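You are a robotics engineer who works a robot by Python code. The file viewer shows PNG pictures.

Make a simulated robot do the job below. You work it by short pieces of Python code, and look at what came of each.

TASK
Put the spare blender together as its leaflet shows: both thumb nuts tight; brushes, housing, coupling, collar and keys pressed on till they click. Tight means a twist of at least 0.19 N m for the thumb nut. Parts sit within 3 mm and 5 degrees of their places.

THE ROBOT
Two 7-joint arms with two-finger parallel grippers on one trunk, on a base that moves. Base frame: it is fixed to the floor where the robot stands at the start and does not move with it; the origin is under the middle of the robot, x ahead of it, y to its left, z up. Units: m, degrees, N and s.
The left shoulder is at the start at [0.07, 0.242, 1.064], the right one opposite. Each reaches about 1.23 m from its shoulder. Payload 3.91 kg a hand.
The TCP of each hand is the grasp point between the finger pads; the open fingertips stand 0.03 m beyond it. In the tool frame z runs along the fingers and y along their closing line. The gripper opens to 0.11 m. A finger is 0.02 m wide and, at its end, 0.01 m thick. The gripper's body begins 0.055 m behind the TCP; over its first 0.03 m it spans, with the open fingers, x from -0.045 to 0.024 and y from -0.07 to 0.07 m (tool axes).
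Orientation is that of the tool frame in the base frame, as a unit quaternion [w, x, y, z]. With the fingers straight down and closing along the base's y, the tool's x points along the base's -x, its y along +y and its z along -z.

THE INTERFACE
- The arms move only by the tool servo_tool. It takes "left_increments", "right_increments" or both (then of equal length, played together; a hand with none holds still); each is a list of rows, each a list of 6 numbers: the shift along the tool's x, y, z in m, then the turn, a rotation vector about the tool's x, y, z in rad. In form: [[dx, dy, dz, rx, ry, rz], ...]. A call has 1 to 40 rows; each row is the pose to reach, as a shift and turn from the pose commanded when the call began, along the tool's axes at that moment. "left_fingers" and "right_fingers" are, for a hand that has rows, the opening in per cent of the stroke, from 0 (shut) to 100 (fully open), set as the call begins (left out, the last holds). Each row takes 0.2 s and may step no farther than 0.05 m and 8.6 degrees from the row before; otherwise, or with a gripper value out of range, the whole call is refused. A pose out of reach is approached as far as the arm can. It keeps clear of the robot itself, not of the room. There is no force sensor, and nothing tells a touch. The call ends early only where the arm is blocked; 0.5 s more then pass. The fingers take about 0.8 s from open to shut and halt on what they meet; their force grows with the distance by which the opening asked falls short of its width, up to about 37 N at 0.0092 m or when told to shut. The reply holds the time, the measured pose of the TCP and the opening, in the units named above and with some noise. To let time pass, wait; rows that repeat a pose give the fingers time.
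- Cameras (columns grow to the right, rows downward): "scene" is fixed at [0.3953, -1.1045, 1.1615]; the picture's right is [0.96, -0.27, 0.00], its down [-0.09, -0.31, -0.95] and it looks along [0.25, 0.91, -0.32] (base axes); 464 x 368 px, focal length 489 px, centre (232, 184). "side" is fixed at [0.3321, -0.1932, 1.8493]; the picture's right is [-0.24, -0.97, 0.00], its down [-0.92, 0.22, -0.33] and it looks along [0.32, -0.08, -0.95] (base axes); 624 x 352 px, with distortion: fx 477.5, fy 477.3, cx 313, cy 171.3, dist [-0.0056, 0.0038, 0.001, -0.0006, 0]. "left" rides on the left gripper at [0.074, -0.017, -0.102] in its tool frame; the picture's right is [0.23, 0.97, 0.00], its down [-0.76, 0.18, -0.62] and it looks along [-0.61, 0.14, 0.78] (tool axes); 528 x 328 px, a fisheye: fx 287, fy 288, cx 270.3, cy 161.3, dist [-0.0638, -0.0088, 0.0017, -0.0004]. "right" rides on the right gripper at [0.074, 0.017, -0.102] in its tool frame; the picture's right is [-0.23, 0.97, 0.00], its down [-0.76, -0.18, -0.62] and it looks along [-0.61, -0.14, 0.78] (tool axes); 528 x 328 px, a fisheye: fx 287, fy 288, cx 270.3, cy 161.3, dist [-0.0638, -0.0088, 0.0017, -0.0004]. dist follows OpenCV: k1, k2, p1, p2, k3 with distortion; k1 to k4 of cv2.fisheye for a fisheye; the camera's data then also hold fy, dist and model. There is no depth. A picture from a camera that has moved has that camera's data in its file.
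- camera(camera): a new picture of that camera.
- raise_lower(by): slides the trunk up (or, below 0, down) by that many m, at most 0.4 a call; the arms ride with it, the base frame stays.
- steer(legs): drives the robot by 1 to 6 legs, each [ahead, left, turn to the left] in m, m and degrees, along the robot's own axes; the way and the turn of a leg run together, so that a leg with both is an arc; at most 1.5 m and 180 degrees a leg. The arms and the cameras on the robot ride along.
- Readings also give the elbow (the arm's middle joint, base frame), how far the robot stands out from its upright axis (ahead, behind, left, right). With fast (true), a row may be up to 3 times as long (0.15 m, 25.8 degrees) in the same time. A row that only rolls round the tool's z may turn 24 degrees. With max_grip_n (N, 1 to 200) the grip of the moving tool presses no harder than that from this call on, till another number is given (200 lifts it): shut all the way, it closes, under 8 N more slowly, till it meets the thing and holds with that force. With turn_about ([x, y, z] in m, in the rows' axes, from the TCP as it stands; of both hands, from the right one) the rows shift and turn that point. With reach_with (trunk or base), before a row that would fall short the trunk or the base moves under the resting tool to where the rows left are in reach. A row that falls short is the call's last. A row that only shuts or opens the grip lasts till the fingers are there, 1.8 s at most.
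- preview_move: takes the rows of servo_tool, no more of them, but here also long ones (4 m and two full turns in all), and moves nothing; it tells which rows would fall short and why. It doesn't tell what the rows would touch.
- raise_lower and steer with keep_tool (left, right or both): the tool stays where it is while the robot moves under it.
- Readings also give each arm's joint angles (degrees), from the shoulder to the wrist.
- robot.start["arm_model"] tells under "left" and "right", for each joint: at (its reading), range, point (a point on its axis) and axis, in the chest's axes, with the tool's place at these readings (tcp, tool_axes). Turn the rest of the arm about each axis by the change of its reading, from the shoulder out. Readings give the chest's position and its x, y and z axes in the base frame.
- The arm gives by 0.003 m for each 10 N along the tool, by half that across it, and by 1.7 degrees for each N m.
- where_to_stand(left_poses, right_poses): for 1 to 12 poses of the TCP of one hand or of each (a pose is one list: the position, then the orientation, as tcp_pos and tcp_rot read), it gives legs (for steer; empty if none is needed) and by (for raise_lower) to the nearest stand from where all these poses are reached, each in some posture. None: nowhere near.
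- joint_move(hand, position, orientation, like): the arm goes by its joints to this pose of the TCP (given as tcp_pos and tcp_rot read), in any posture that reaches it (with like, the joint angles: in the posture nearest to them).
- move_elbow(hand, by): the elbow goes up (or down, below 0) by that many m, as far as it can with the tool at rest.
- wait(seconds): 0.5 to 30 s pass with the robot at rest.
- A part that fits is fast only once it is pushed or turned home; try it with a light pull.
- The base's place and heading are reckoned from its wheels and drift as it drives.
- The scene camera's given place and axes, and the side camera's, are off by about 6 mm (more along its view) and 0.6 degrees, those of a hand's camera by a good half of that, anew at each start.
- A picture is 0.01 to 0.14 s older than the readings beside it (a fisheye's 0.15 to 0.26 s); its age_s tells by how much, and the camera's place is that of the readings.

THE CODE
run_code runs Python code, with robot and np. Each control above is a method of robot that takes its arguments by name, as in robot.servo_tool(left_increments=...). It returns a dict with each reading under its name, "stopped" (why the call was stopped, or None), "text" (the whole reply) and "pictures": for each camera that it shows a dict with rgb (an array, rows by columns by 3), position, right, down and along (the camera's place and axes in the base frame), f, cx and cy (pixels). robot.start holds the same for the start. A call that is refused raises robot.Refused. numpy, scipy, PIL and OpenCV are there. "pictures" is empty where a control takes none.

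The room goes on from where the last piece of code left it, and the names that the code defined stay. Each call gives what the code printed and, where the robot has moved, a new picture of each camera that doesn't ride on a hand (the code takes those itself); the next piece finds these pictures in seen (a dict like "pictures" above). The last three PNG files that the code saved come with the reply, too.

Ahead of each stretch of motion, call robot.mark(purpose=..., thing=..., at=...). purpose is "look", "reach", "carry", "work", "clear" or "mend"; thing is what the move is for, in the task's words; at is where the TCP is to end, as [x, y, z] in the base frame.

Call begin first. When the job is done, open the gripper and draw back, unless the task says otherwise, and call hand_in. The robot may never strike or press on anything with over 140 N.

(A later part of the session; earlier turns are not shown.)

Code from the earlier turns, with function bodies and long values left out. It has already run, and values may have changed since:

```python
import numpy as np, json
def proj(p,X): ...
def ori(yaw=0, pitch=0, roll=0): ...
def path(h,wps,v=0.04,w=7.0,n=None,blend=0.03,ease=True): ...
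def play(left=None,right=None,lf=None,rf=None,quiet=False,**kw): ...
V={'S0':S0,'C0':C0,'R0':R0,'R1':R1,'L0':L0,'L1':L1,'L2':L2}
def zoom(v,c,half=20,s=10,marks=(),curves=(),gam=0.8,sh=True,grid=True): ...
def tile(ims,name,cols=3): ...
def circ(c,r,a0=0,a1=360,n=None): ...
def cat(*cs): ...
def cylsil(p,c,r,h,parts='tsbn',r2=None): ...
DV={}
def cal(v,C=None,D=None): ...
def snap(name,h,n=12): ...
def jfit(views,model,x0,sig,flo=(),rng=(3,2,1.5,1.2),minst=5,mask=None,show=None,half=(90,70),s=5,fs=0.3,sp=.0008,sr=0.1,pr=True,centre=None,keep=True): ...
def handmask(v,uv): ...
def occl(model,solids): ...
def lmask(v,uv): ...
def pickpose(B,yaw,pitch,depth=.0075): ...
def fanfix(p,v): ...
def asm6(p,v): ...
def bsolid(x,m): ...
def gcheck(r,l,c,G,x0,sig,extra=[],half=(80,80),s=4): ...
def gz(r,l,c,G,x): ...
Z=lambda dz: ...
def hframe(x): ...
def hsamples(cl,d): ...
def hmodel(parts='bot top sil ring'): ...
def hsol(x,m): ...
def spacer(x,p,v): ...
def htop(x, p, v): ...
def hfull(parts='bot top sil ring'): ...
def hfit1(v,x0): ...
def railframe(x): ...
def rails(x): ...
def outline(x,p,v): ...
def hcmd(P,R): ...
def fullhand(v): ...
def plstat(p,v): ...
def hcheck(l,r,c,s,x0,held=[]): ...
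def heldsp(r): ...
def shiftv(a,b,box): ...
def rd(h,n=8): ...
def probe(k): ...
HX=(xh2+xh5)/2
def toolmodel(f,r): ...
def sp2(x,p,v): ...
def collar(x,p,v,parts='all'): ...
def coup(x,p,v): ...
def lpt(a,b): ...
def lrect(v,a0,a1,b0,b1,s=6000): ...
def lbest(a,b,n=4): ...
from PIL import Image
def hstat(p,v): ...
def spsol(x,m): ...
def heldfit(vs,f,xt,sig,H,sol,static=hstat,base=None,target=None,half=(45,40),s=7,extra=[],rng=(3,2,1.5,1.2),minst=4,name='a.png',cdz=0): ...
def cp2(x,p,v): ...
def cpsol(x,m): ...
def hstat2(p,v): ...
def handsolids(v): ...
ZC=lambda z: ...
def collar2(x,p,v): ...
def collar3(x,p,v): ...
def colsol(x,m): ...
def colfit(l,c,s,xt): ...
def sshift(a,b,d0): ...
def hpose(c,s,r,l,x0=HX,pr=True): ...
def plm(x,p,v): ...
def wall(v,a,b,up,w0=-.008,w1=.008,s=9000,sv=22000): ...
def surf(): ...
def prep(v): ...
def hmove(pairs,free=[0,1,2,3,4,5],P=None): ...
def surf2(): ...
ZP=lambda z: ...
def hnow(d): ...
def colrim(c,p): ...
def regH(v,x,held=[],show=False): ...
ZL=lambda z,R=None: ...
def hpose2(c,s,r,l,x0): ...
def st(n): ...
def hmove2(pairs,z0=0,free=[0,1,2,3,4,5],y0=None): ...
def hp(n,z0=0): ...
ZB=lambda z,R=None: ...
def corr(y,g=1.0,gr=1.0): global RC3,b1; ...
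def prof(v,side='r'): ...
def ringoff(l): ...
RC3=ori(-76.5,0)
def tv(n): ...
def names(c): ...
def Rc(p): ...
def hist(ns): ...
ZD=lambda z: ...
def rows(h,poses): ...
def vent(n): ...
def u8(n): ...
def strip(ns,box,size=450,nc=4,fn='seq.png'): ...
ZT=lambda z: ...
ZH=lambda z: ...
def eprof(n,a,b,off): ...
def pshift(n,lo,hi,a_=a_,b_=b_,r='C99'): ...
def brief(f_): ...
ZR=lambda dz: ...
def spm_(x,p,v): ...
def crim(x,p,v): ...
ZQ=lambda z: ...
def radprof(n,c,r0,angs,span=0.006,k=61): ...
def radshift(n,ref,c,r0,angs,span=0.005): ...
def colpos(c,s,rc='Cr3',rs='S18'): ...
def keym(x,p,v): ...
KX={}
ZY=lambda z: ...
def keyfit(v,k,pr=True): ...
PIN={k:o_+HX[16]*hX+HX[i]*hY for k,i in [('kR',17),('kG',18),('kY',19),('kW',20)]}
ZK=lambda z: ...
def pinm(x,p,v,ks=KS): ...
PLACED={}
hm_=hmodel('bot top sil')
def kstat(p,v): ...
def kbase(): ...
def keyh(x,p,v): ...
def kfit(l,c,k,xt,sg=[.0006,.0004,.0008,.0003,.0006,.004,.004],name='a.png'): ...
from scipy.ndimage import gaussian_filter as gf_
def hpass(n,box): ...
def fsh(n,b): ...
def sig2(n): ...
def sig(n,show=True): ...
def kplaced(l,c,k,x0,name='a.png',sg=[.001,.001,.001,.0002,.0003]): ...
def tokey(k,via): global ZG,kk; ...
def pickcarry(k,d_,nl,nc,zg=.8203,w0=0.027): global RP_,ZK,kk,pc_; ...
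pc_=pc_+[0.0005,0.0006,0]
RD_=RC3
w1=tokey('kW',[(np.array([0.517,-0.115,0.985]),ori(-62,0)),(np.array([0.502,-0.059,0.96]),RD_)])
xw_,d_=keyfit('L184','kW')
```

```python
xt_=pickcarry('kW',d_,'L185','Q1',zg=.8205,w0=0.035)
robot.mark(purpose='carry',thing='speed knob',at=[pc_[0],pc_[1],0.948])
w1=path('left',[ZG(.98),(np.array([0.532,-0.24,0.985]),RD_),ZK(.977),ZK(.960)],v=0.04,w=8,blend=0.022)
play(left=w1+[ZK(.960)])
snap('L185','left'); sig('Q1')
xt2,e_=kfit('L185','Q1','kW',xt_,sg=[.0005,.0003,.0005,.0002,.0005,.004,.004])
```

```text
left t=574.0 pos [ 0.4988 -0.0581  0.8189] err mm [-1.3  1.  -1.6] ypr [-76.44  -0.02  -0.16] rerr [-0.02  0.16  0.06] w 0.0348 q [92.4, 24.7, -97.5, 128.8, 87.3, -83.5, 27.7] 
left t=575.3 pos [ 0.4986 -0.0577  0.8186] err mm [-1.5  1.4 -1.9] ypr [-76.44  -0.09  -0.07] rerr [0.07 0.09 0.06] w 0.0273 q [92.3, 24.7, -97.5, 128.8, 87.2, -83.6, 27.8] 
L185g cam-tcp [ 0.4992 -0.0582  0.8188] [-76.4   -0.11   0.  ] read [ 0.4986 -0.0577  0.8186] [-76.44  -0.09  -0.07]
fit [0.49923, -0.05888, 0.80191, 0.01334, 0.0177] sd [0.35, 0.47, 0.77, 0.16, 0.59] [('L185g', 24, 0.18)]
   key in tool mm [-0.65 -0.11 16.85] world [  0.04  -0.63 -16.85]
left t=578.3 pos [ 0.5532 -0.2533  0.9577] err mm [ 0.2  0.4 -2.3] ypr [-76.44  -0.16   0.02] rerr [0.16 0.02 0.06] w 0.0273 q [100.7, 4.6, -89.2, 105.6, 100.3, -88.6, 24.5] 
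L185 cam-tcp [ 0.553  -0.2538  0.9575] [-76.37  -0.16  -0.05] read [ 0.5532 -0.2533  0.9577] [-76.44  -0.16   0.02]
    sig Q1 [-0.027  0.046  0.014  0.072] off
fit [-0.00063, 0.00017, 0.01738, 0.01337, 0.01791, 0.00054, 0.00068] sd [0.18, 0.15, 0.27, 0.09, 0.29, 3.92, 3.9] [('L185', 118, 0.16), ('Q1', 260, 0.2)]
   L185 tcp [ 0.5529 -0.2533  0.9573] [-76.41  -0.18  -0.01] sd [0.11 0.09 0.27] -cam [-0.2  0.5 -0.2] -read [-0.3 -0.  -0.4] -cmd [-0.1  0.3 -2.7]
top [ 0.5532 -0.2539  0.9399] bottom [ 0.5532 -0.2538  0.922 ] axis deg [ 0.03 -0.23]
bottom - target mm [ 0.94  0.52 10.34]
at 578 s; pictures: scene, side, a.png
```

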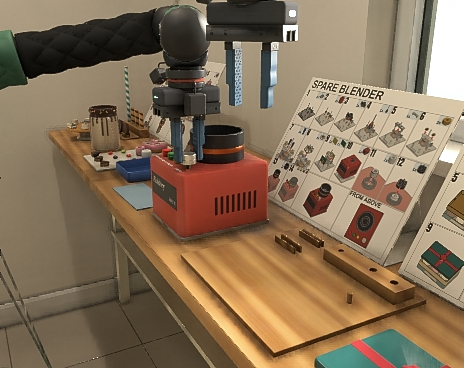

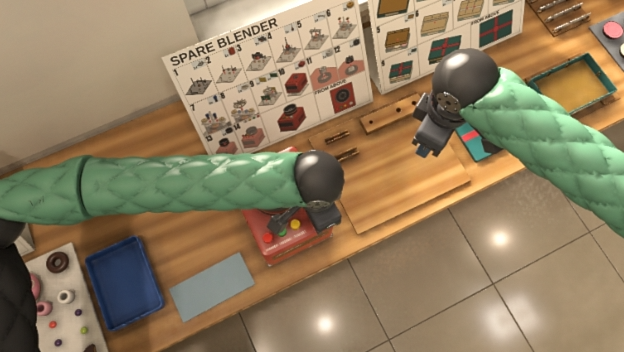

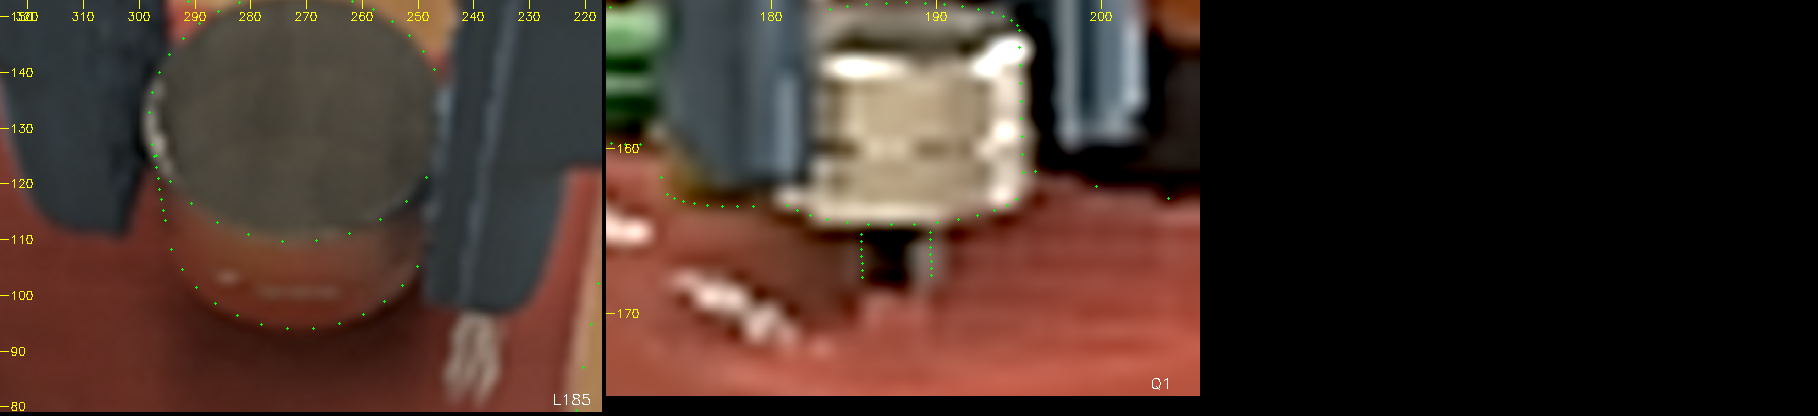

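```python
pc_=pc_+[-0.0008,-0.0005,0]
play(left=[ZK(.9595)]+path('left',[ZK(.952)],n=5)[1:]+[ZK(.952)],max_grip_n=2)
snap('L186','left'); sig('Q2')
xt3,e_=kfit('L186','Q2','kW',xt2,sg=[.0005,.0003,.0005,.0001,.0002,.004,.004])
```

```text
left t=579.7 pos [ 0.5518 -0.2534  0.9496] err mm [-0.4  0.8 -2.4] ypr [-76.44  -0.25  -0.05] rerr [0.23 0.11 0.06] w 0.0276 q [100.2, 4.5, -89.6, 105.7, 99.8, -88.4, 24.7] 
L186 cam-tcp [ 0.5519 -0.2544  0.9492] [-76.38  -0.17  -0.1 ] read [ 0.5518 -0.2534  0.9496] [-76.44  -0.25  -0.05]
    sig Q2 [-0.026  0.052  0.008  0.063] off
fit [-0.00074, 0.00029, 0.01766, 0.01338, 0.01793, 0.00078, 0.001] sd [0.17, 0.14, 0.24, 0.07, 0.17, 3.92, 3.87] [('L186', 122, 0.11), ('Q2', 235, 0.19)]
   L186 tcp [ 0.5514 -0.2538  0.9503] [-76.43  -0.22  -0.06] sd [0.1  0.07 0.24] -cam [-0.5  0.5  1.1] -read [-0.4 -0.4  0.7] -cmd [-0.8  0.3 -1.7]
top [ 0.5518 -0.2544  0.9326] bottom [ 0.5518 -0.2543  0.9147] axis deg [ 0.08 -0.27]
bottom - target mm [-0.42 -0.03  2.97]
at 580 s; pictures: scene, side, a.png
```

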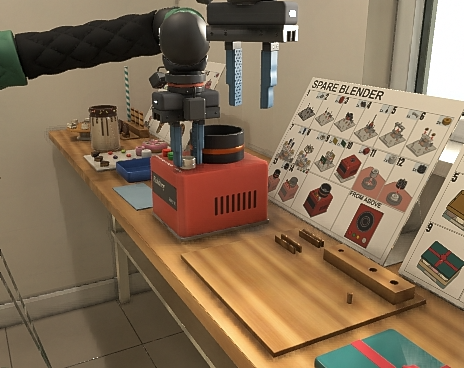

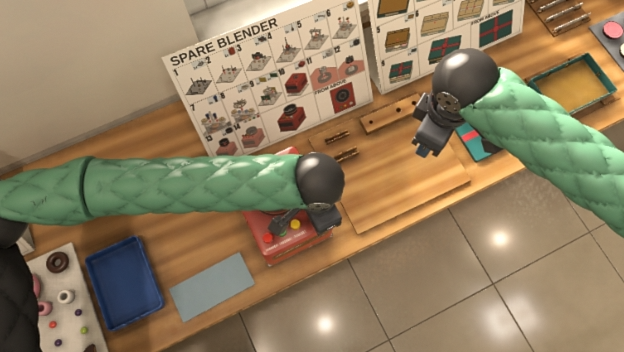

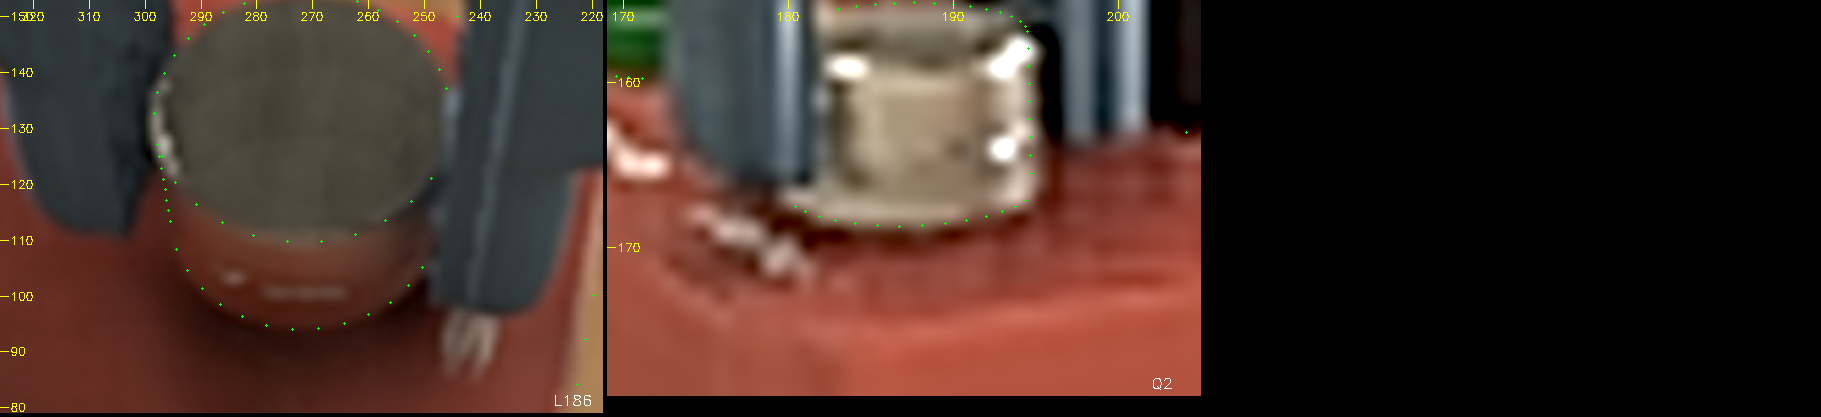

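```python
pc_=pc_+[0.0004,0.0,0]
play(left=[ZK(.9506)]*2)
snap('L187','left'); sig('Q3')
xt3,e_=kfit('L187','Q3','kW',xt2,sg=[.0005,.0003,.0005,.0001,.0002,.004,.004])
```

```text
left t=580.4 pos [ 0.5522 -0.2544  0.9493] err mm [-0.4 -0.2 -1.3] ypr [-76.44  -0.16   0.02] rerr [0.16 0.02 0.06] w 0.0276 q [100.1, 4.6, -89.7, 105.7, 99.7, -88.3, 24.7] 
L187 cam-tcp [ 0.5517 -0.255   0.9476] [-76.39  -0.23  -0.16] read [ 0.5522 -0.2544  0.9493] [-76.44  -0.16   0.02]
    sig Q3 [-0.029  0.048  0.009  0.071] off
fit [-0.00066, 0.0003, 0.01755, 0.01339, 0.0179, 0.00108, 0.00099] sd [0.18, 0.15, 0.25, 0.07, 0.17, 3.93, 3.89] [('L187', 128, 0.14), ('Q3', 240, 0.21)]
   L187 tcp [ 0.5519 -0.254   0.949 ] [-76.45  -0.22  -0.06] sd [0.1  0.07 0.25] -cam [0.3 0.9 1.5] -read [-0.3  0.4 -0.3] -cmd [-0.6  0.1 -1.6]
top [ 0.5523 -0.2546  0.9315] bottom [ 0.5523 -0.2545  0.9136] axis deg [ 0.06 -0.27]
bottom - target mm [ 0.12 -0.16  1.87]
at 580 s; pictures: scene, side, a.png
```

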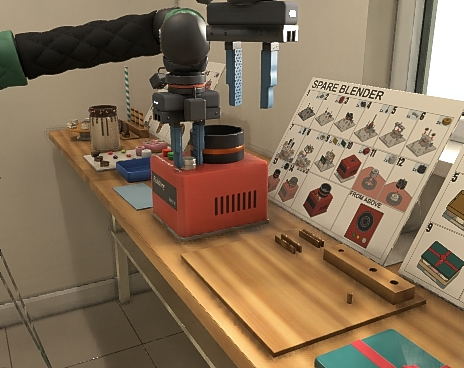

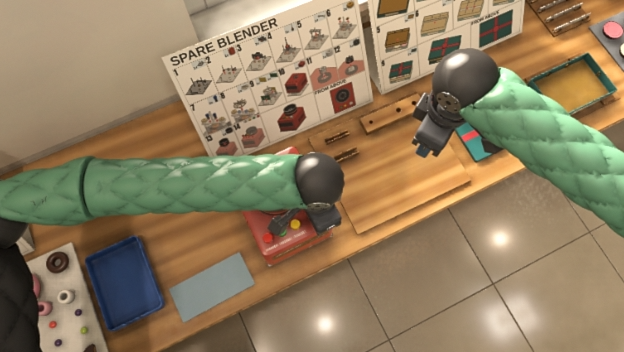

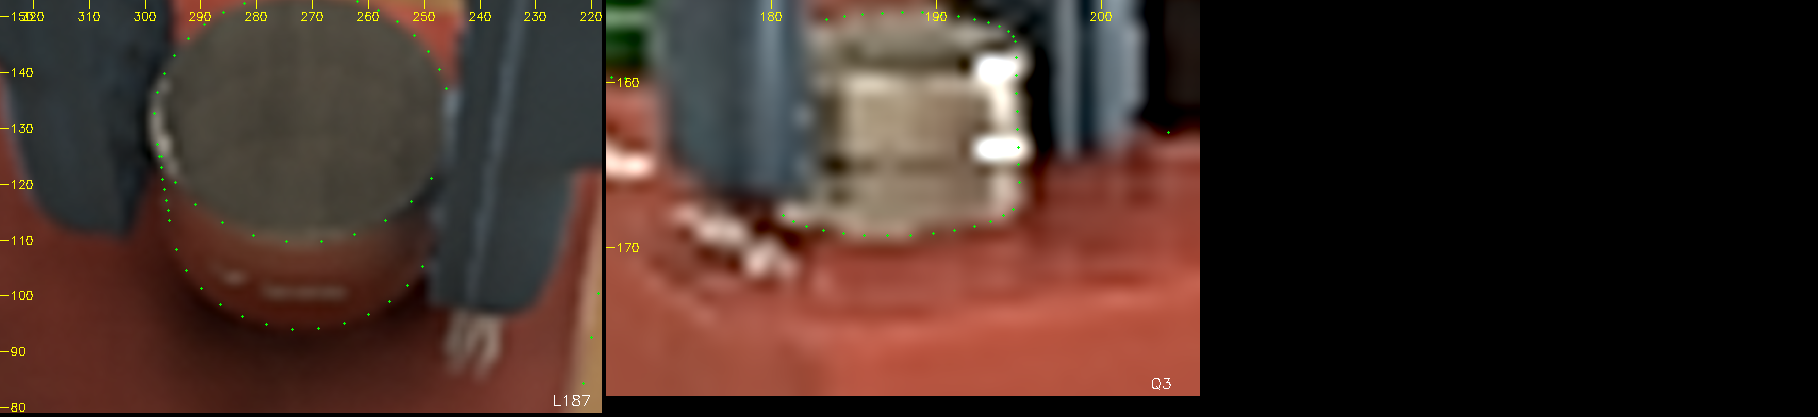

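```python
robot.mark(purpose='work',thing='speed knob',at=[pc_[0],pc_[1],0.961])
play(left=[ZK(.9506)]+path('left',[ZK(.9705)],n=2),lf=0.033,max_grip_n=200)
snap('L188','left'); sig('Q4')
kw1=kplaced('L188','Q4','kW',list(PIN['kW']+[0,0,0.0196])+[0.0135,0.0179],sg=[.001,.001,.0006,.0002,.0002])
```

```text
left t=581.9 pos [ 0.552  -0.255   0.9687] err mm [-0.6 -0.8 -1.8] ypr [-76.44  -0.18  -0.14] rerr [0.14 0.18 0.06] w 0.0324 q [101.0, 4.6, -88.4, 105.4, 101.0, -89.4, 24.6] 
L188 cam-tcp [ 0.5513 -0.2545  0.9666] [-76.34  -0.18  -0.15] read [ 0.552  -0.255   0.9687] [-76.44  -0.18  -0.14]
    sig Q4 [-0.029  0.054  0.01   0.073] off
fit [0.5522, -0.25398, 0.9307, 0.01362, 0.01779] sd [0.12, 0.16, 0.2, 0.07, 0.18] [('L188', 144, 0.17), ('Q4', 280, 0.2)]
   L188 tcp [ 0.5518 -0.2534  0.9687] [-76.4   -0.21  -0.12] sd [0.12 0.1  0.3 ] -cam [0.5 1.1 2. ] -read [-0.2  1.6 -0. ] -cmd [-0.8  0.7 -1.8]
   key kW top - pin base mm [-0.01  0.33 19.01] r,h [13.62 17.79]
at 582 s; pictures: scene, side, a.png
```

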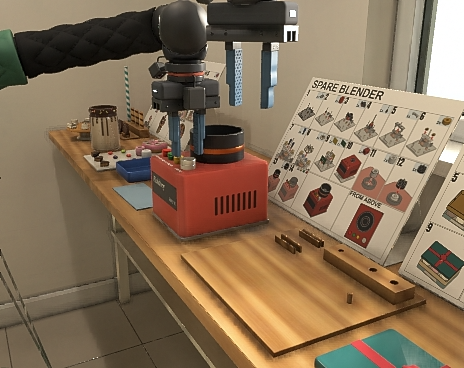

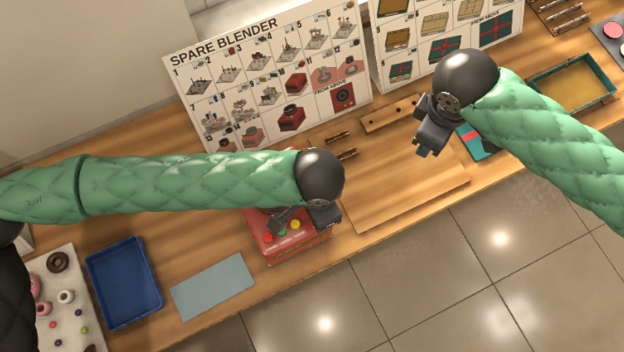

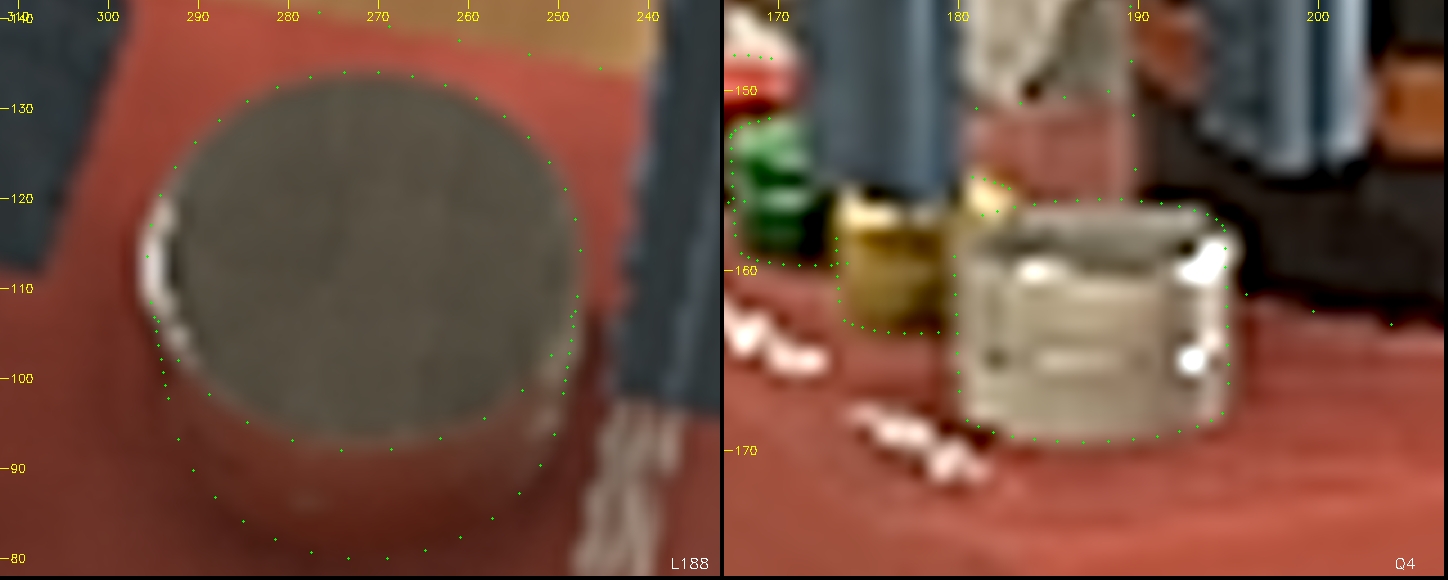

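```python
play(left=[ZK(.9705),ZK(.9695)]+path('left',[ZK(.9578)],n=6,ease=False),lf=0.004)
snap('L189','left'); sig('Q5')
play(left=[ZK(.963),ZK(.98),ZK(.98)])
snap('L190','left'); sig('Q6'); snap('SQ6','side')
kw2=kplaced('L190','Q6','kW',list(PIN['kW']+[0,0,0.018])+[0.01362,0.0178],sg=[.001,.001,.001,.0001,.0001])
strip(['Q4','Q5','Q6'],(165,140,205,175),size=600,nc=3,fn='b.png')
```

```text
left t=584.0 pos [ 0.5506 -0.2537  0.9605] err mm [-2.   0.5  2.7] ypr [-76.35  -0.05   0.25] rerr [ 0.11 -0.23  0.15] w 0.0033 q [101.3, 4.6, -89.1, 105.6, 100.7, -88.6, 24.6] 
L189 cam-tcp [ 0.5506 -0.254   0.9592] [-76.42  -0.01   0.2 ] read [ 0.5506 -0.2537  0.9605] [-76.35  -0.05   0.25]
    sig Q5 [-0.009  0.013  0.017  0.014] LATCHED
left t=585.0 pos [ 0.5521 -0.2548  0.9775] err mm [-0.5 -0.6 -2.5] ypr [-76.35  -0.14   0.18] rerr [ 0.18 -0.14  0.15] w 0.0033 q [102.1, 4.5, -87.9, 105.1, 101.8, -89.7, 24.4] 
L190 cam-tcp [ 0.5513 -0.2551  0.9763] [-76.34  -0.11   0.31] read [ 0.5521 -0.2548  0.9775] [-76.35  -0.14   0.18]
    sig Q6 [-0.009  0.01   0.018  0.019] LATCHED
fit [0.55225, -0.25418, 0.92951, 0.0137, 0.01782] sd [0.14, 0.19, 0.22, 0.08, 0.1] [('L190', 118, 0.14), ('Q6', 314, 0.22)]
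   L190 tcp [ 0.5509 -0.2547  0.978 ] [-76.42  -0.14   0.29] sd [0.13 0.12 0.35] -cam [-0.4  0.4  1.7] -read [-1.2  0.1  0.5] -cmd [-1.7 -0.5 -2. ]
   key kW top - pin base mm [ 0.04  0.12 17.82] r,h [13.7  17.82]
at 585 s; pictures: scene, side, a.png, b.png
```

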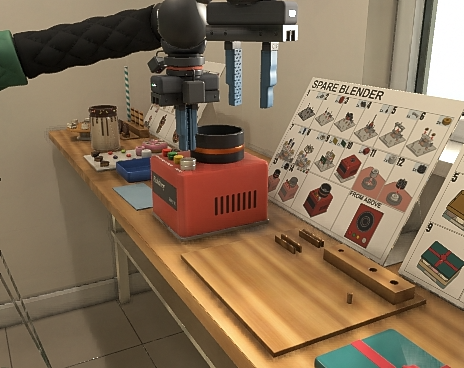

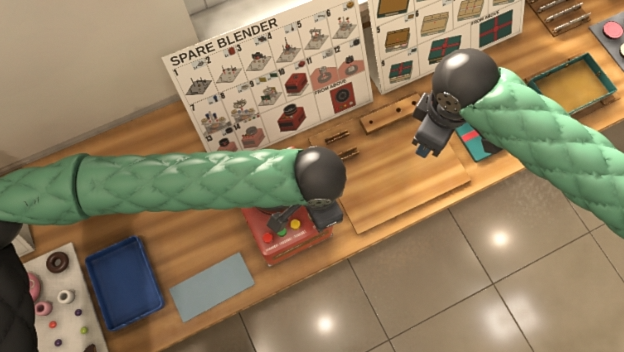

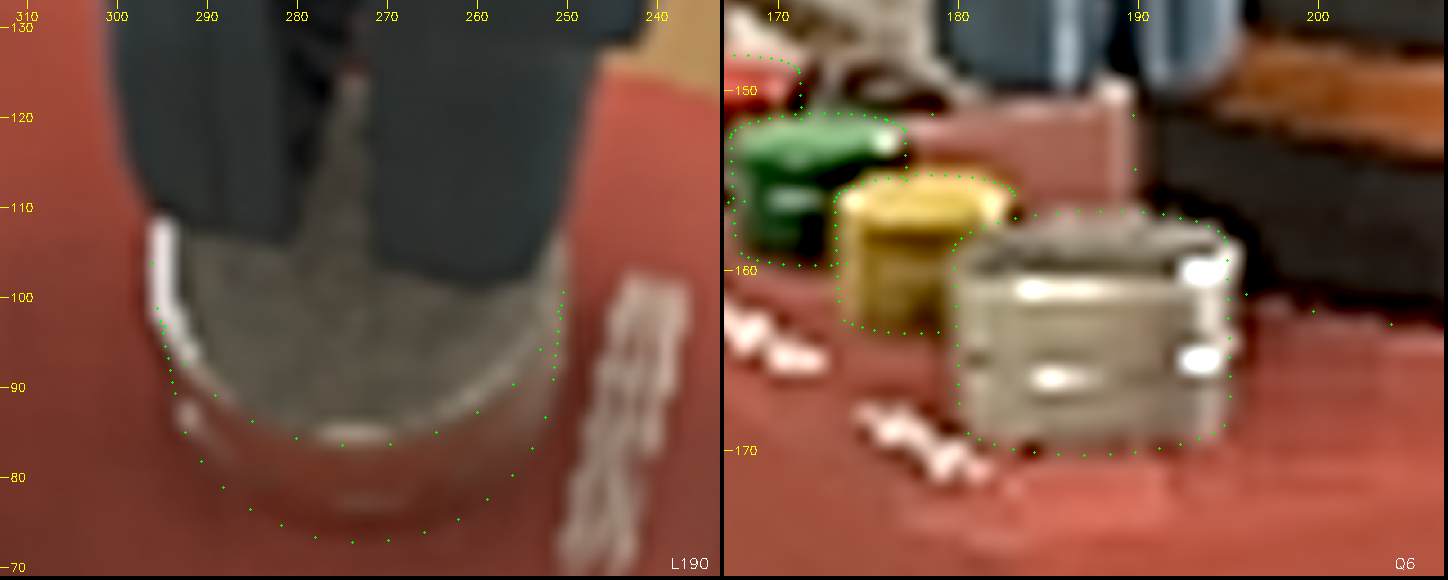

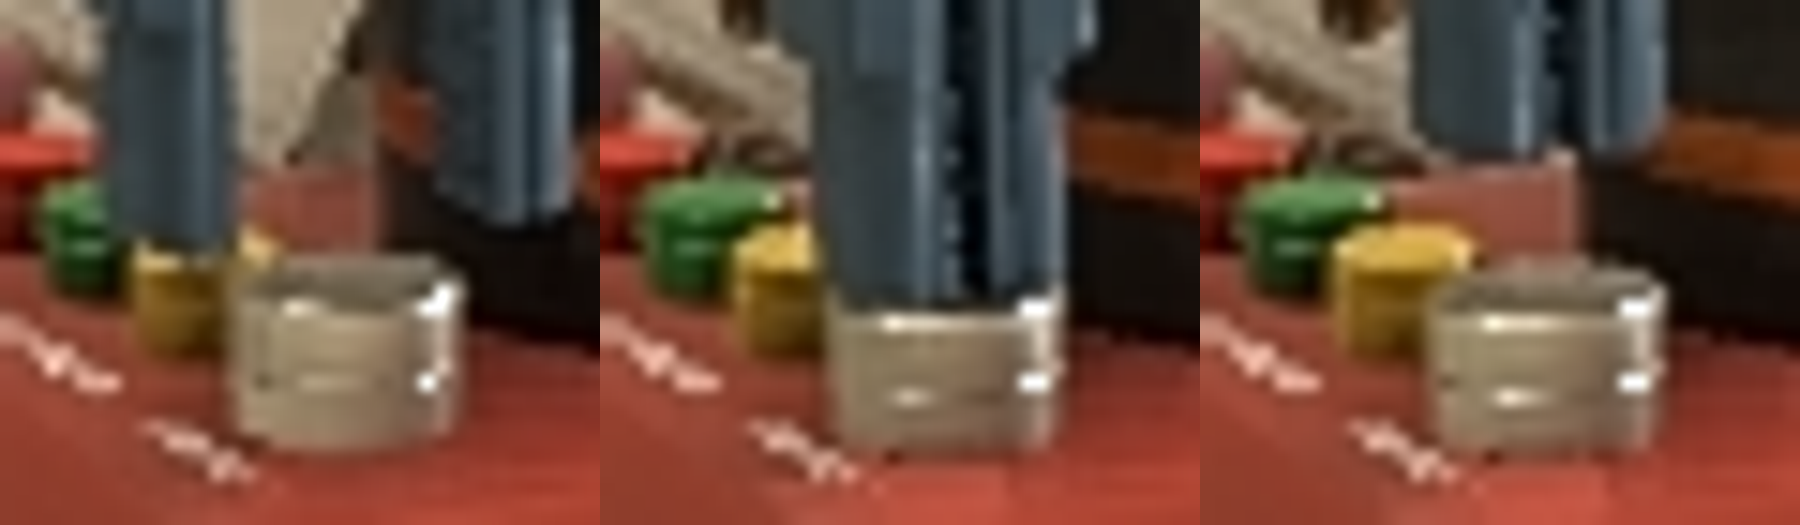

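```python
def fshift(n,refs,b,ch=(.5,.35,.15),ax='xy'):
    def hp2(n):
        a=V[n]['rgb'][b[1]-8:b[3]+8,b[0]-8:b[2]+8].astype(float)@np.array(ch); a=gf_(a,0.7); return a-gf_(a,3)
    T_=np.mean([hp2(r) for r in refs],0); gy,gx=np.gradient(T_); s_=(slice(8,-8),slice(8,-8)); I_=hp2(n)
    cols=[-gx[s_].ravel()]*('x' in ax)+[-gy[s_].ravel()]*('y' in ax); k=len(cols)
    q=np.linalg.lstsq(np.c_[tuple(cols+[T_[s_].ravel(),np.ones(T_[s_].size)])],I_[s_].ravel(),rcond=None)[0]
    return q[:k]/q[k]
RF_=['N0','N1','N2','N8','O0','O6','P0']
for n in ['Cr1','Cr2','Cr3','Cz18','Cz19','Cz20','CC_a','CC_b','CC_c','CC_d','M7','N0','N1','N2','N8','O0','O6','P0','P4','P5','P6','Q0','Q1','Q4','Q5','Q6']:
    print(n.ljust(5),'band',np.round(fshift(n,RF_,(208,145,232,157),(1,0,-1),'y'),3),'foot',np.round(fshift(n,RF_,(206,159,232,168),(1,0,-1),'y'),3),'right side',np.round(fshift(n,RF_,(240,152,249,160),(1,0,-1),'x'),3),'housing',sig2(n))
```

```text
Cr1   band [0.016] foot [-0.005] right side [-0.031] housing [-0.018  0.004 -0.001  0.004]
Cr2   band [0.015] foot [-0.004] right side [-0.034] housing [-0.016  0.006 -0.004  0.005]
Cr3   band [0.022] foot [0.001] right side [-0.036] housing [-0.015  0.012 -0.     0.009]
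Cz18  band [-0.005] foot [0.004] right side [0.929] housing [-0.362  0.034 -0.239 -0.088]
Cz19  band [-0.023] foot [0.021] right side [0.887] housing [-0.212  0.047 -0.145 -0.102]
Cz20  band [-0.019] foot [0.022] right side [0.852] housing [-0.213  0.05  -0.153 -0.109]
CC_a  band [-0.019] foot [0.02] right side [0.832] housing [-0.214  0.05  -0.151 -0.105]
CC_b  band [-0.02] foot [0.018] right side [0.849] housing [-0.211  0.047 -0.143 -0.103]
CC_c  band [-0.017] foot [0.018] right side [0.018] housing [-0.212  0.037 -0.152 -0.108]
CC_d  band [-0.022] foot [0.025] right side [0.084] housing [-0.214  0.047 -0.152 -0.107]
M7    band [-0.013] foot [0.008] right side [-0.029] housing [-0.008  0.008  0.008  0.   ]
N0    band [-0.007] foot [-0.001] right side [-0.002] housing [-0.008 -0.     0.001 -0.003]
N1    band [-0.006] foot [-0.01] right side [0.009] housing [-0.009  0.009 -0.013  0.002]
N2    band [0.013] foot [0.019] right side [0.005] housing [-0.009  0.008 -0.001  0.004]
N8    band [0.014] foot [0.019] right side [0.001] housing [-0.007  0.003  0.001 -0.   ]
O0    band [-0.002] foot [-0.011] right side [-0.018] housing [-0.008  0.004 -0.008 -0.011]
O6    band [-0.007] foot [-0.007] right side [0.008] housing [-0.007  0.005  0.006 -0.003]
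P0    band [-0.005] foot [-0.005] right side [-0.004] housing [-0.008  0.007 -0.016 -0.002]
P4    band [-0.009] foot [-0.009] right side [0.007] housing [-0.007  0.006  0.013 -0.004]
P5    band [0.044] foot [0.032] right side [-0.008] housing [-0.029  0.046 -0.002  0.05 ]
P6    band [0.049] foot [0.039] right side [0.001] housing [-0.026  0.049  0.006  0.052]
Q0    band [0.057] foot [0.029] right side [-0.018] housing [-0.026  0.047 -0.01   0.051]
Q1    band [0.104] foot [0.073] right side [-0.03] housing [-0.027  0.046  0.014  0.072]
Q4    band [0.095] foot [0.065] right side [0.007] housing [-0.029  0.054  0.01   0.073]
Q5    band [0.04] foot [0.001] right side [0.011] housing [-0.009  0.013  0.017  0.014]
Q6    band [0.039] foot [0.019] right side [-0.01] housing [-0.009  0.01   0.018  0.019]
at 585 s; pictures: none, as the robot has not moved
```

```python
PLACED['kW']=kw2.copy()
robot.mark(purpose='clear',thing='speed knob',at=[0.523,-0.135,0.99])
w1=path('left',[(np.array([0.545,-0.24,0.99]),RC3),(np.array([0.523,-0.135,0.99]),RC3)],v=0.035,blend=0.01)
play(left=w1+[w1[-1]],lf=0.05)
snap('L191','left'); sig('U0'); snap('SU0','side')
for n in ['U0']:
    print(n,'band',np.round(fshift(n,RF_,(208,145,232,157),(1,0,-1),'y'),3),'foot',np.round(fshift(n,RF_,(206,159,232,168),(1,0,-1),'y'),3),'right side',np.round(fshift(n,RF_,(240,152,249,160),(1,0,-1),'x'),3))
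Image.fromarray(u8('L191')).resize((1584,984),Image.BICUBIC).save('a.png')
```

```text
left t=586.5 pos [ 0.5214 -0.1353  0.9879] err mm [-1.6 -0.3 -2.1] ypr [-76.35  -0.23   0.11] rerr [ 0.25 -0.05  0.15] w 0.0497 q [102.6, 16.9, -86.7, 119.1, 103.4, -90.3, 26.1] 
L191 cam-tcp [ 0.5204 -0.1353  0.9878] [-76.33  -0.07   0.15] read [ 0.5214 -0.1353  0.9879] [-76.35  -0.23   0.11]
    sig U0 [-0.009  0.006  0.008  0.005] LATCHED
U0 band [-0.006] foot [-0.023] right side [-0.02]
at 587 s; pictures: scene, side, a.png
```

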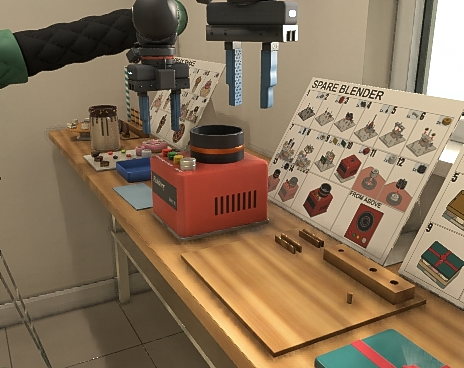

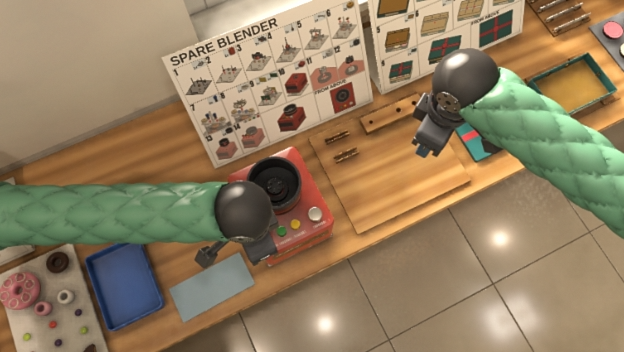

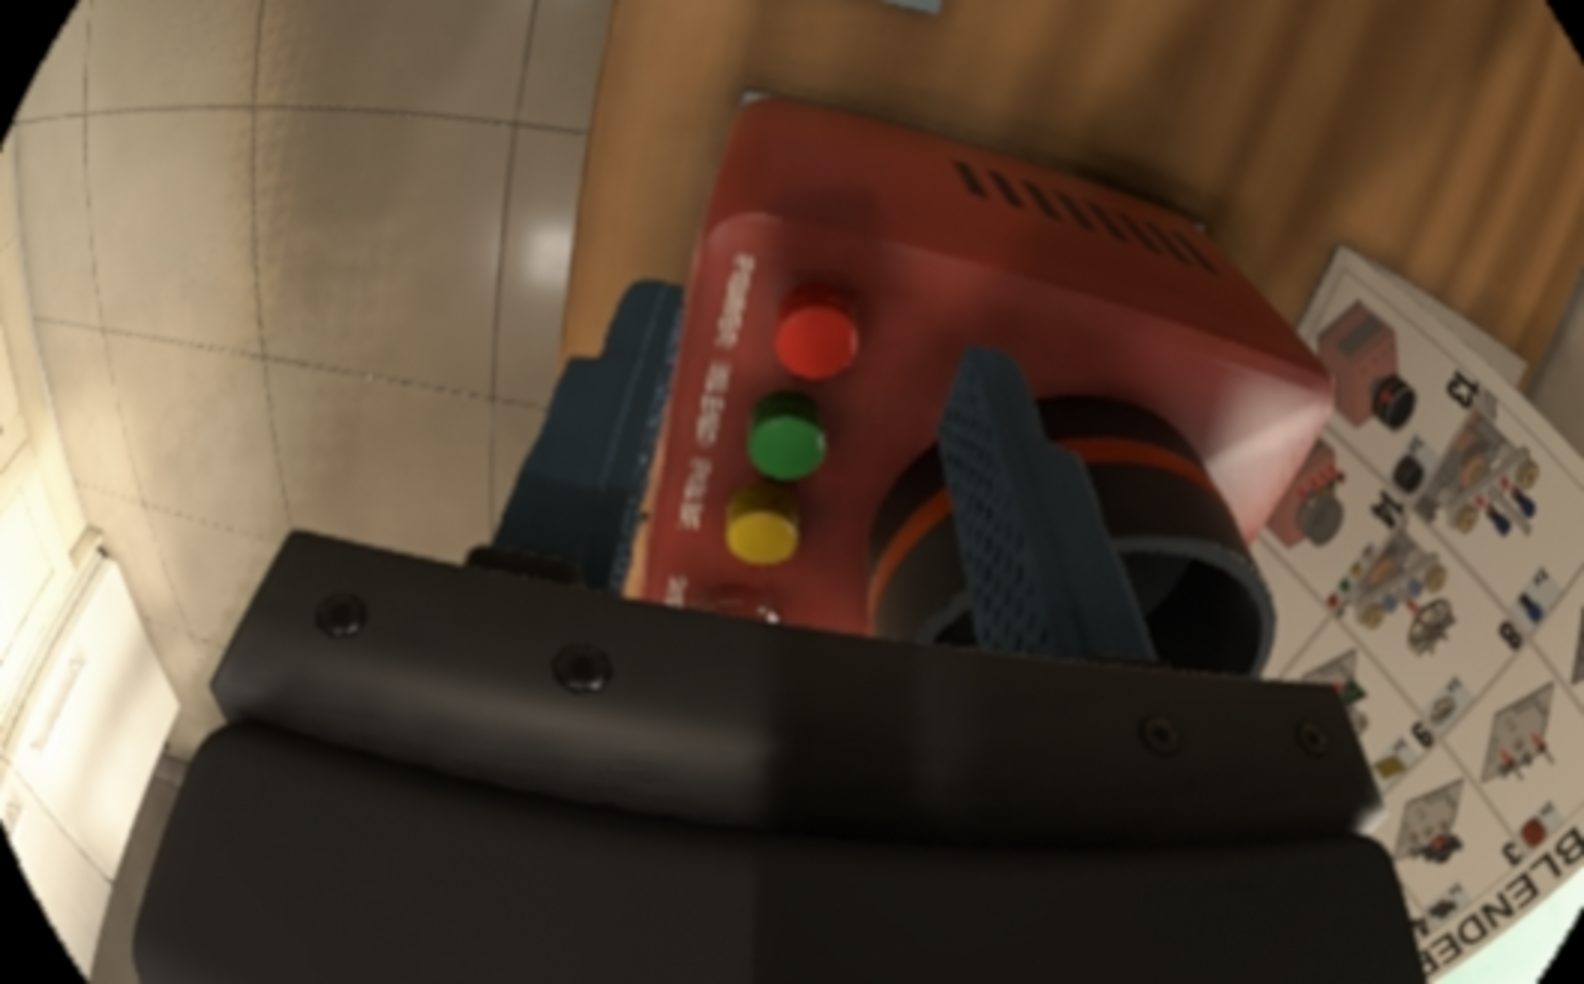

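```python
K3_=['kR','kG','kY']
saved=dict(PLACED)
def k3(x,p,v):
    cs_=[]
    for i,k in enumerate(K3_):
        c=np.array([x[3*i],x[3*i+1],x[3*i+2]])
        cam=V[v]['cam']
        cs_.append(cylsil(p,c,x[9],x[10],'tsb') if cam=='scene' else (circ(c,x[9],n=24) if cam=='side' else cylsil(p,c,x[9],x[10],'tsbn')))
    return cat(*cs_)
def st3(p,v): return cat(hm_(HX,p,v),cylsil(p,np.array([0.6231,-0.1891,0.9653]),0.053,0.0536,'bs' if V[v]['cam']!='scene' else 'tsb'))
for vs in (['L191'],['L191','U0'],['SQ0','Q0']):
    hs=handsolids('L191') if 'L191' in vs else []
    m1=occl(k3,hs+kbase()); m2=occl(lambda x,p,v:st3(p,v),hs+kbase())
    x0=np.r_[np.concatenate([PIN[k]+[0,0,0.0125] for k in K3_]),0.00935,0.01205]
    DV.pop('L191',None); sh=[]
    zs=0.001 if len(vs)>1 else 0.0001
    x=jfit(vs,lambda x,p,v:cat(m1(x,p,v),m2(x,p,v)),x0,[.001,.001,zs]*3+[.0002,.0002],flo=[v for v in vs if v[0]=='L'],mask=handmask,minst=3,rng=(4,3,2,1.5,1.2),pr=False)
    print(vs,[np.round((x[3*i:3*i+3]-PIN[k])*1e3,2) for i,k in enumerate(K3_)],np.round(x[9:]*1e3,2))
    if vs==['L191','U0']:
        tile([zoom(v,proj(cal(v),(PIN['kG']+[0,0,.006])[None])[0],hf,s_,curves=[proj(cal(v),m1(x,cal(v),v)[0])]) for v,hf,s_ in [('L191',(40,55),9),('U0',(22,22),22)]],'a.png',2)
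```

```text
['L191'] [array([ 1.99,  0.36, 12.5 ]), array([ 2.28, -1.28, 12.52]), array([ 0.69,  1.39, 12.49])] [ 9.47 11.98]
['L191', 'U0'] [array([ 2.19, -0.73, 12.3 ]), array([ 0.43,  1.86, 12.16]), array([-0.26,  3.79, 11.14])] [ 9.42 12.17]
['SQ0', 'Q0'] [array([-0.22,  0.19, 12.34]), array([-0.06, -0.14, 12.65]), array([-0.04, -0.26, 12.35])] [ 9.16 12.23]
at 587 s; pictures: a.png
```

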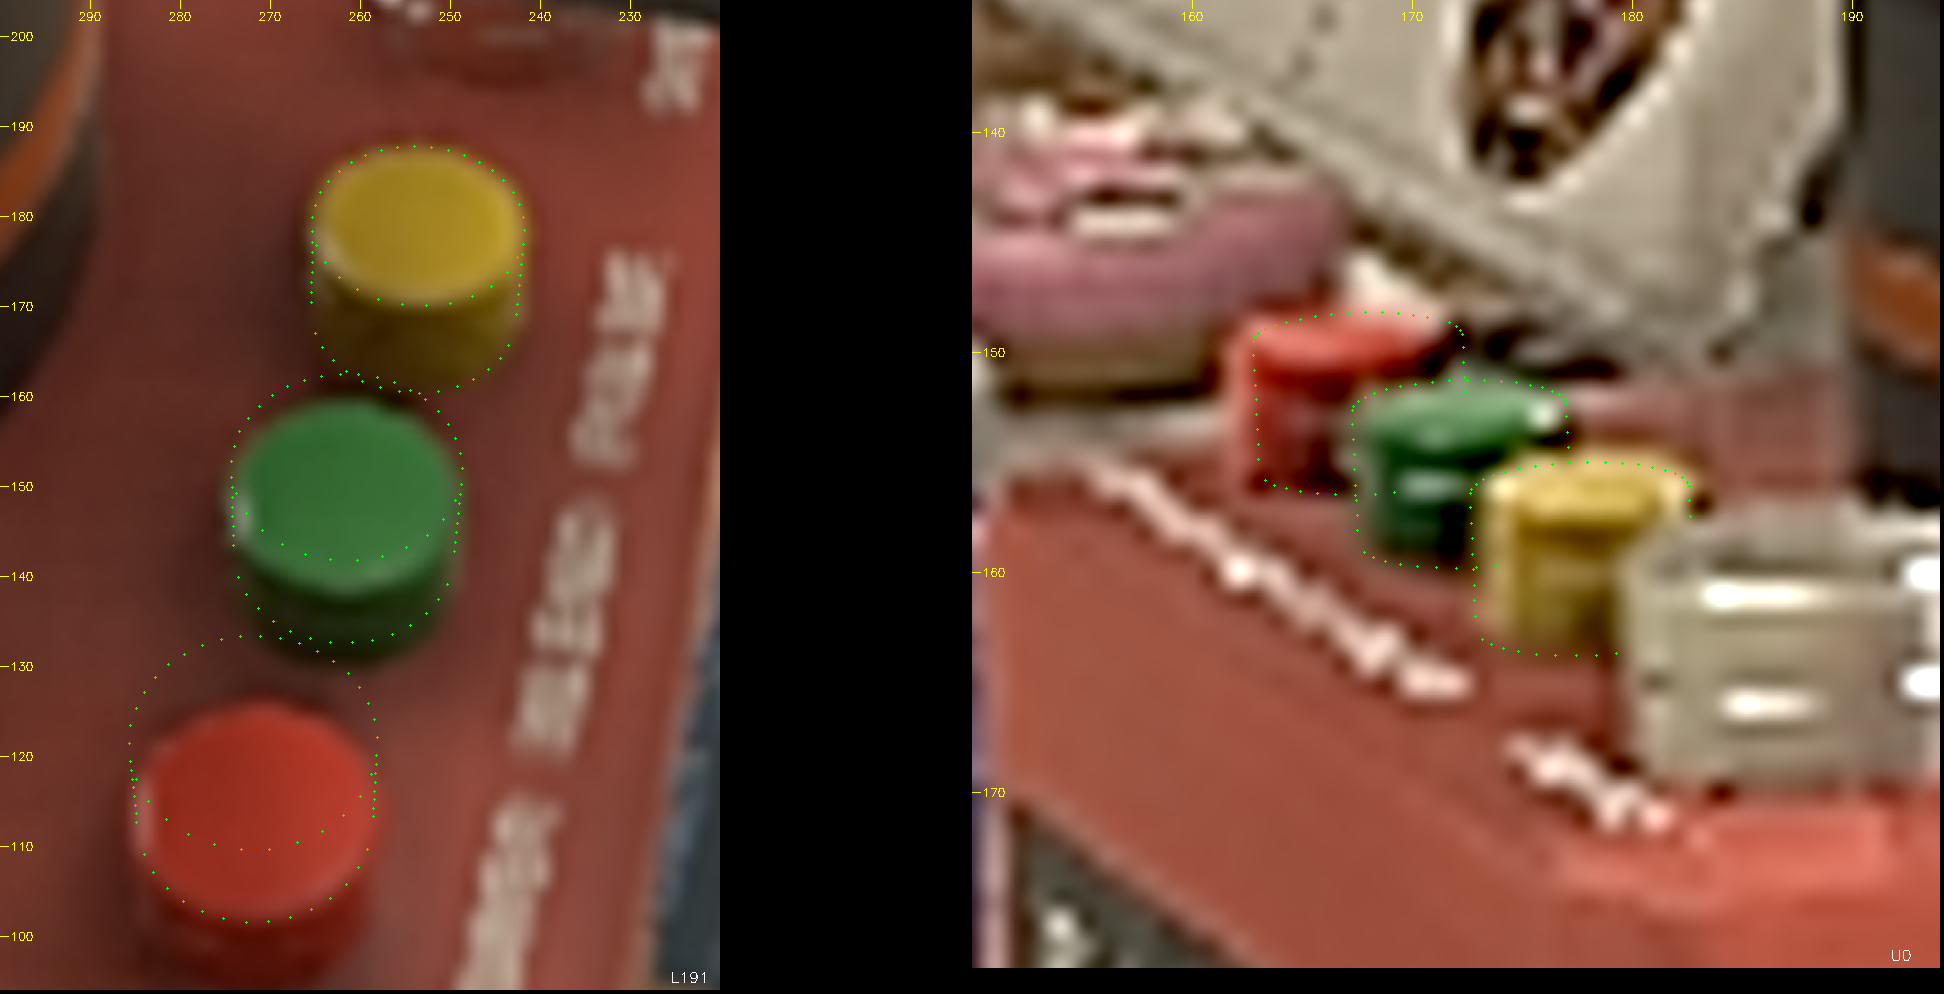

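```python
from scipy.optimize import least_squares as lsq_
x0=np.r_[np.concatenate([PIN[k]+[0,0,0.0124] for k in K3_]),0.00935,0.01205]
DV.pop('L191',None)
obs_=np.array([[271.5,113.7],[261.8,148.7],[253.7,179.0]])
def r_(d):
    DV['L191']=np.r_[d,0,0,0]; return (proj(cal('L191'),x0[:9].reshape(3,3))-obs_).ravel()
print(np.round(r_(np.zeros(3)),1))
so=lsq_(r_,np.zeros(3),x_scale=1e-3); print(so.x*1e3,np.round(r_(so.x),2))
hs=handsolids('L191'); m1=occl(k3,hs+kbase()); m2=occl(lambda x,p,v:st3(p,v),hs+kbase())
x=jfit(['L191'],lambda x,p,v:cat(m1(x,p,v),m2(x,p,v)),x0,[.0005,.0005,.0001]*3+[.0002,.0002],flo=['L191'],mask=handmask,minst=3,rng=(2,1.5,1.2),sp=0.003)
print([np.round((x[3*i:3*i+3]-PIN[k])*1e3,2) for i,k in enumerate(K3_)],np.round(x[9:]*1e3,2))
v='L191'; tile([zoom(v,proj(cal(v),(PIN['kG']+[0,0,.006])[None])[0],(60,70),7,curves=[proj(cal(v),m1(x,cal(v),v)[0]),proj(cal(v),m2(x,cal(v),v)[0])])],'a.png',1)
```

```text
[-1.7  6.6 -1.7  6.1 -1.6  5.1]
[ 0.7815 -4.3451  1.541 ] [ 0.17 -0.01  0.    0.14 -0.2  -0.14]
fit [0.52889, -0.1538, 0.9241, 0.5355, -0.18298, 0.92411, 0.54218, -0.21205, 0.92411, 0.00926, 0.0121] sd [0.18, 0.21, 0.1, 0.18, 0.22, 0.1, 0.19, 0.25, 0.1, 0.05, 0.17] [('L191', 271, 0.12)]
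   L191 tcp [ 0.5213 -0.1403  0.9889] [-76.49  -0.14   0.19] sd [0.22 0.25 0.31] -cam [ 0.9 -5.   1.1] -read [-0.1 -5.   1. ] -cmd [-1.7 -5.3 -1.1]
[array([ 0.07, -0.43, 12.4 ]), array([-0.07, -0.47, 12.41]), array([-0.16, -0.34, 12.41])] [ 9.26 12.1 ]
at 587 s; pictures: a.png
```

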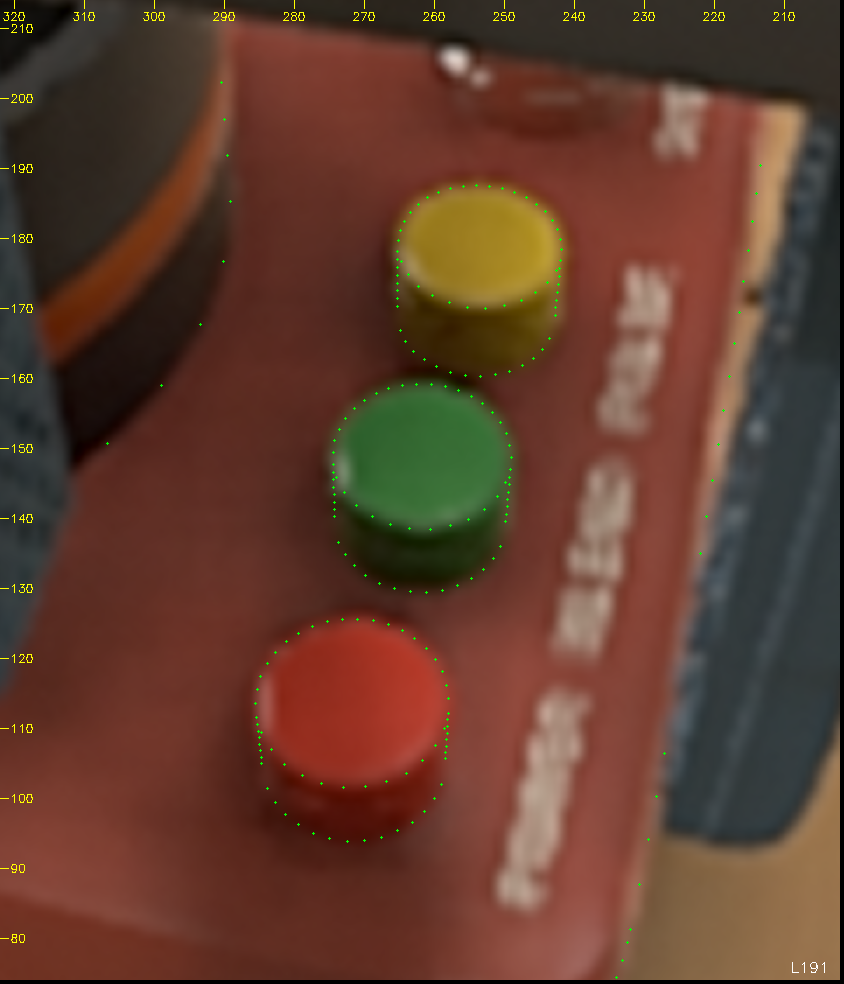

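```python
robot.mark(purpose='mend',thing='collar',at=[0.6243,-0.1882,0.997])
cq=np.array([0.6243,-0.1882,0.0])
w1=path('left',[(np.array([0.53,-0.14,1.018]),RC3),ZQ(1.018),ZQ(1.003)],v=0.035,blend=0.012)
play(left=w1+[w1[-1]],lf=0.092)
snap('L192','left'); sig('U1')
strip(['L158','L192'],(100,0,440,230),size=900,nc=2,fn='b.png')
```

```text
left t=588.1 pos [ 0.6244 -0.1874  1.0013] err mm [ 0.1  0.8 -1.7] ypr [-76.35  -0.41  -0.03] rerr [0.39 0.13 0.15] w 0.0918 q [102.5, 11.7, -87.5, 103.0, 102.7, -92.2, 15.4] 
L192 cam-tcp [ 0.6237 -0.1892  1.0002] [-76.34  -0.31  -0.05] read [ 0.6244 -0.1874  1.0013] [-76.35  -0.41  -0.03]
    sig U1 [-0.008  0.006  0.005  0.009] LATCHED
at 588 s; pictures: scene, side, b.png
```

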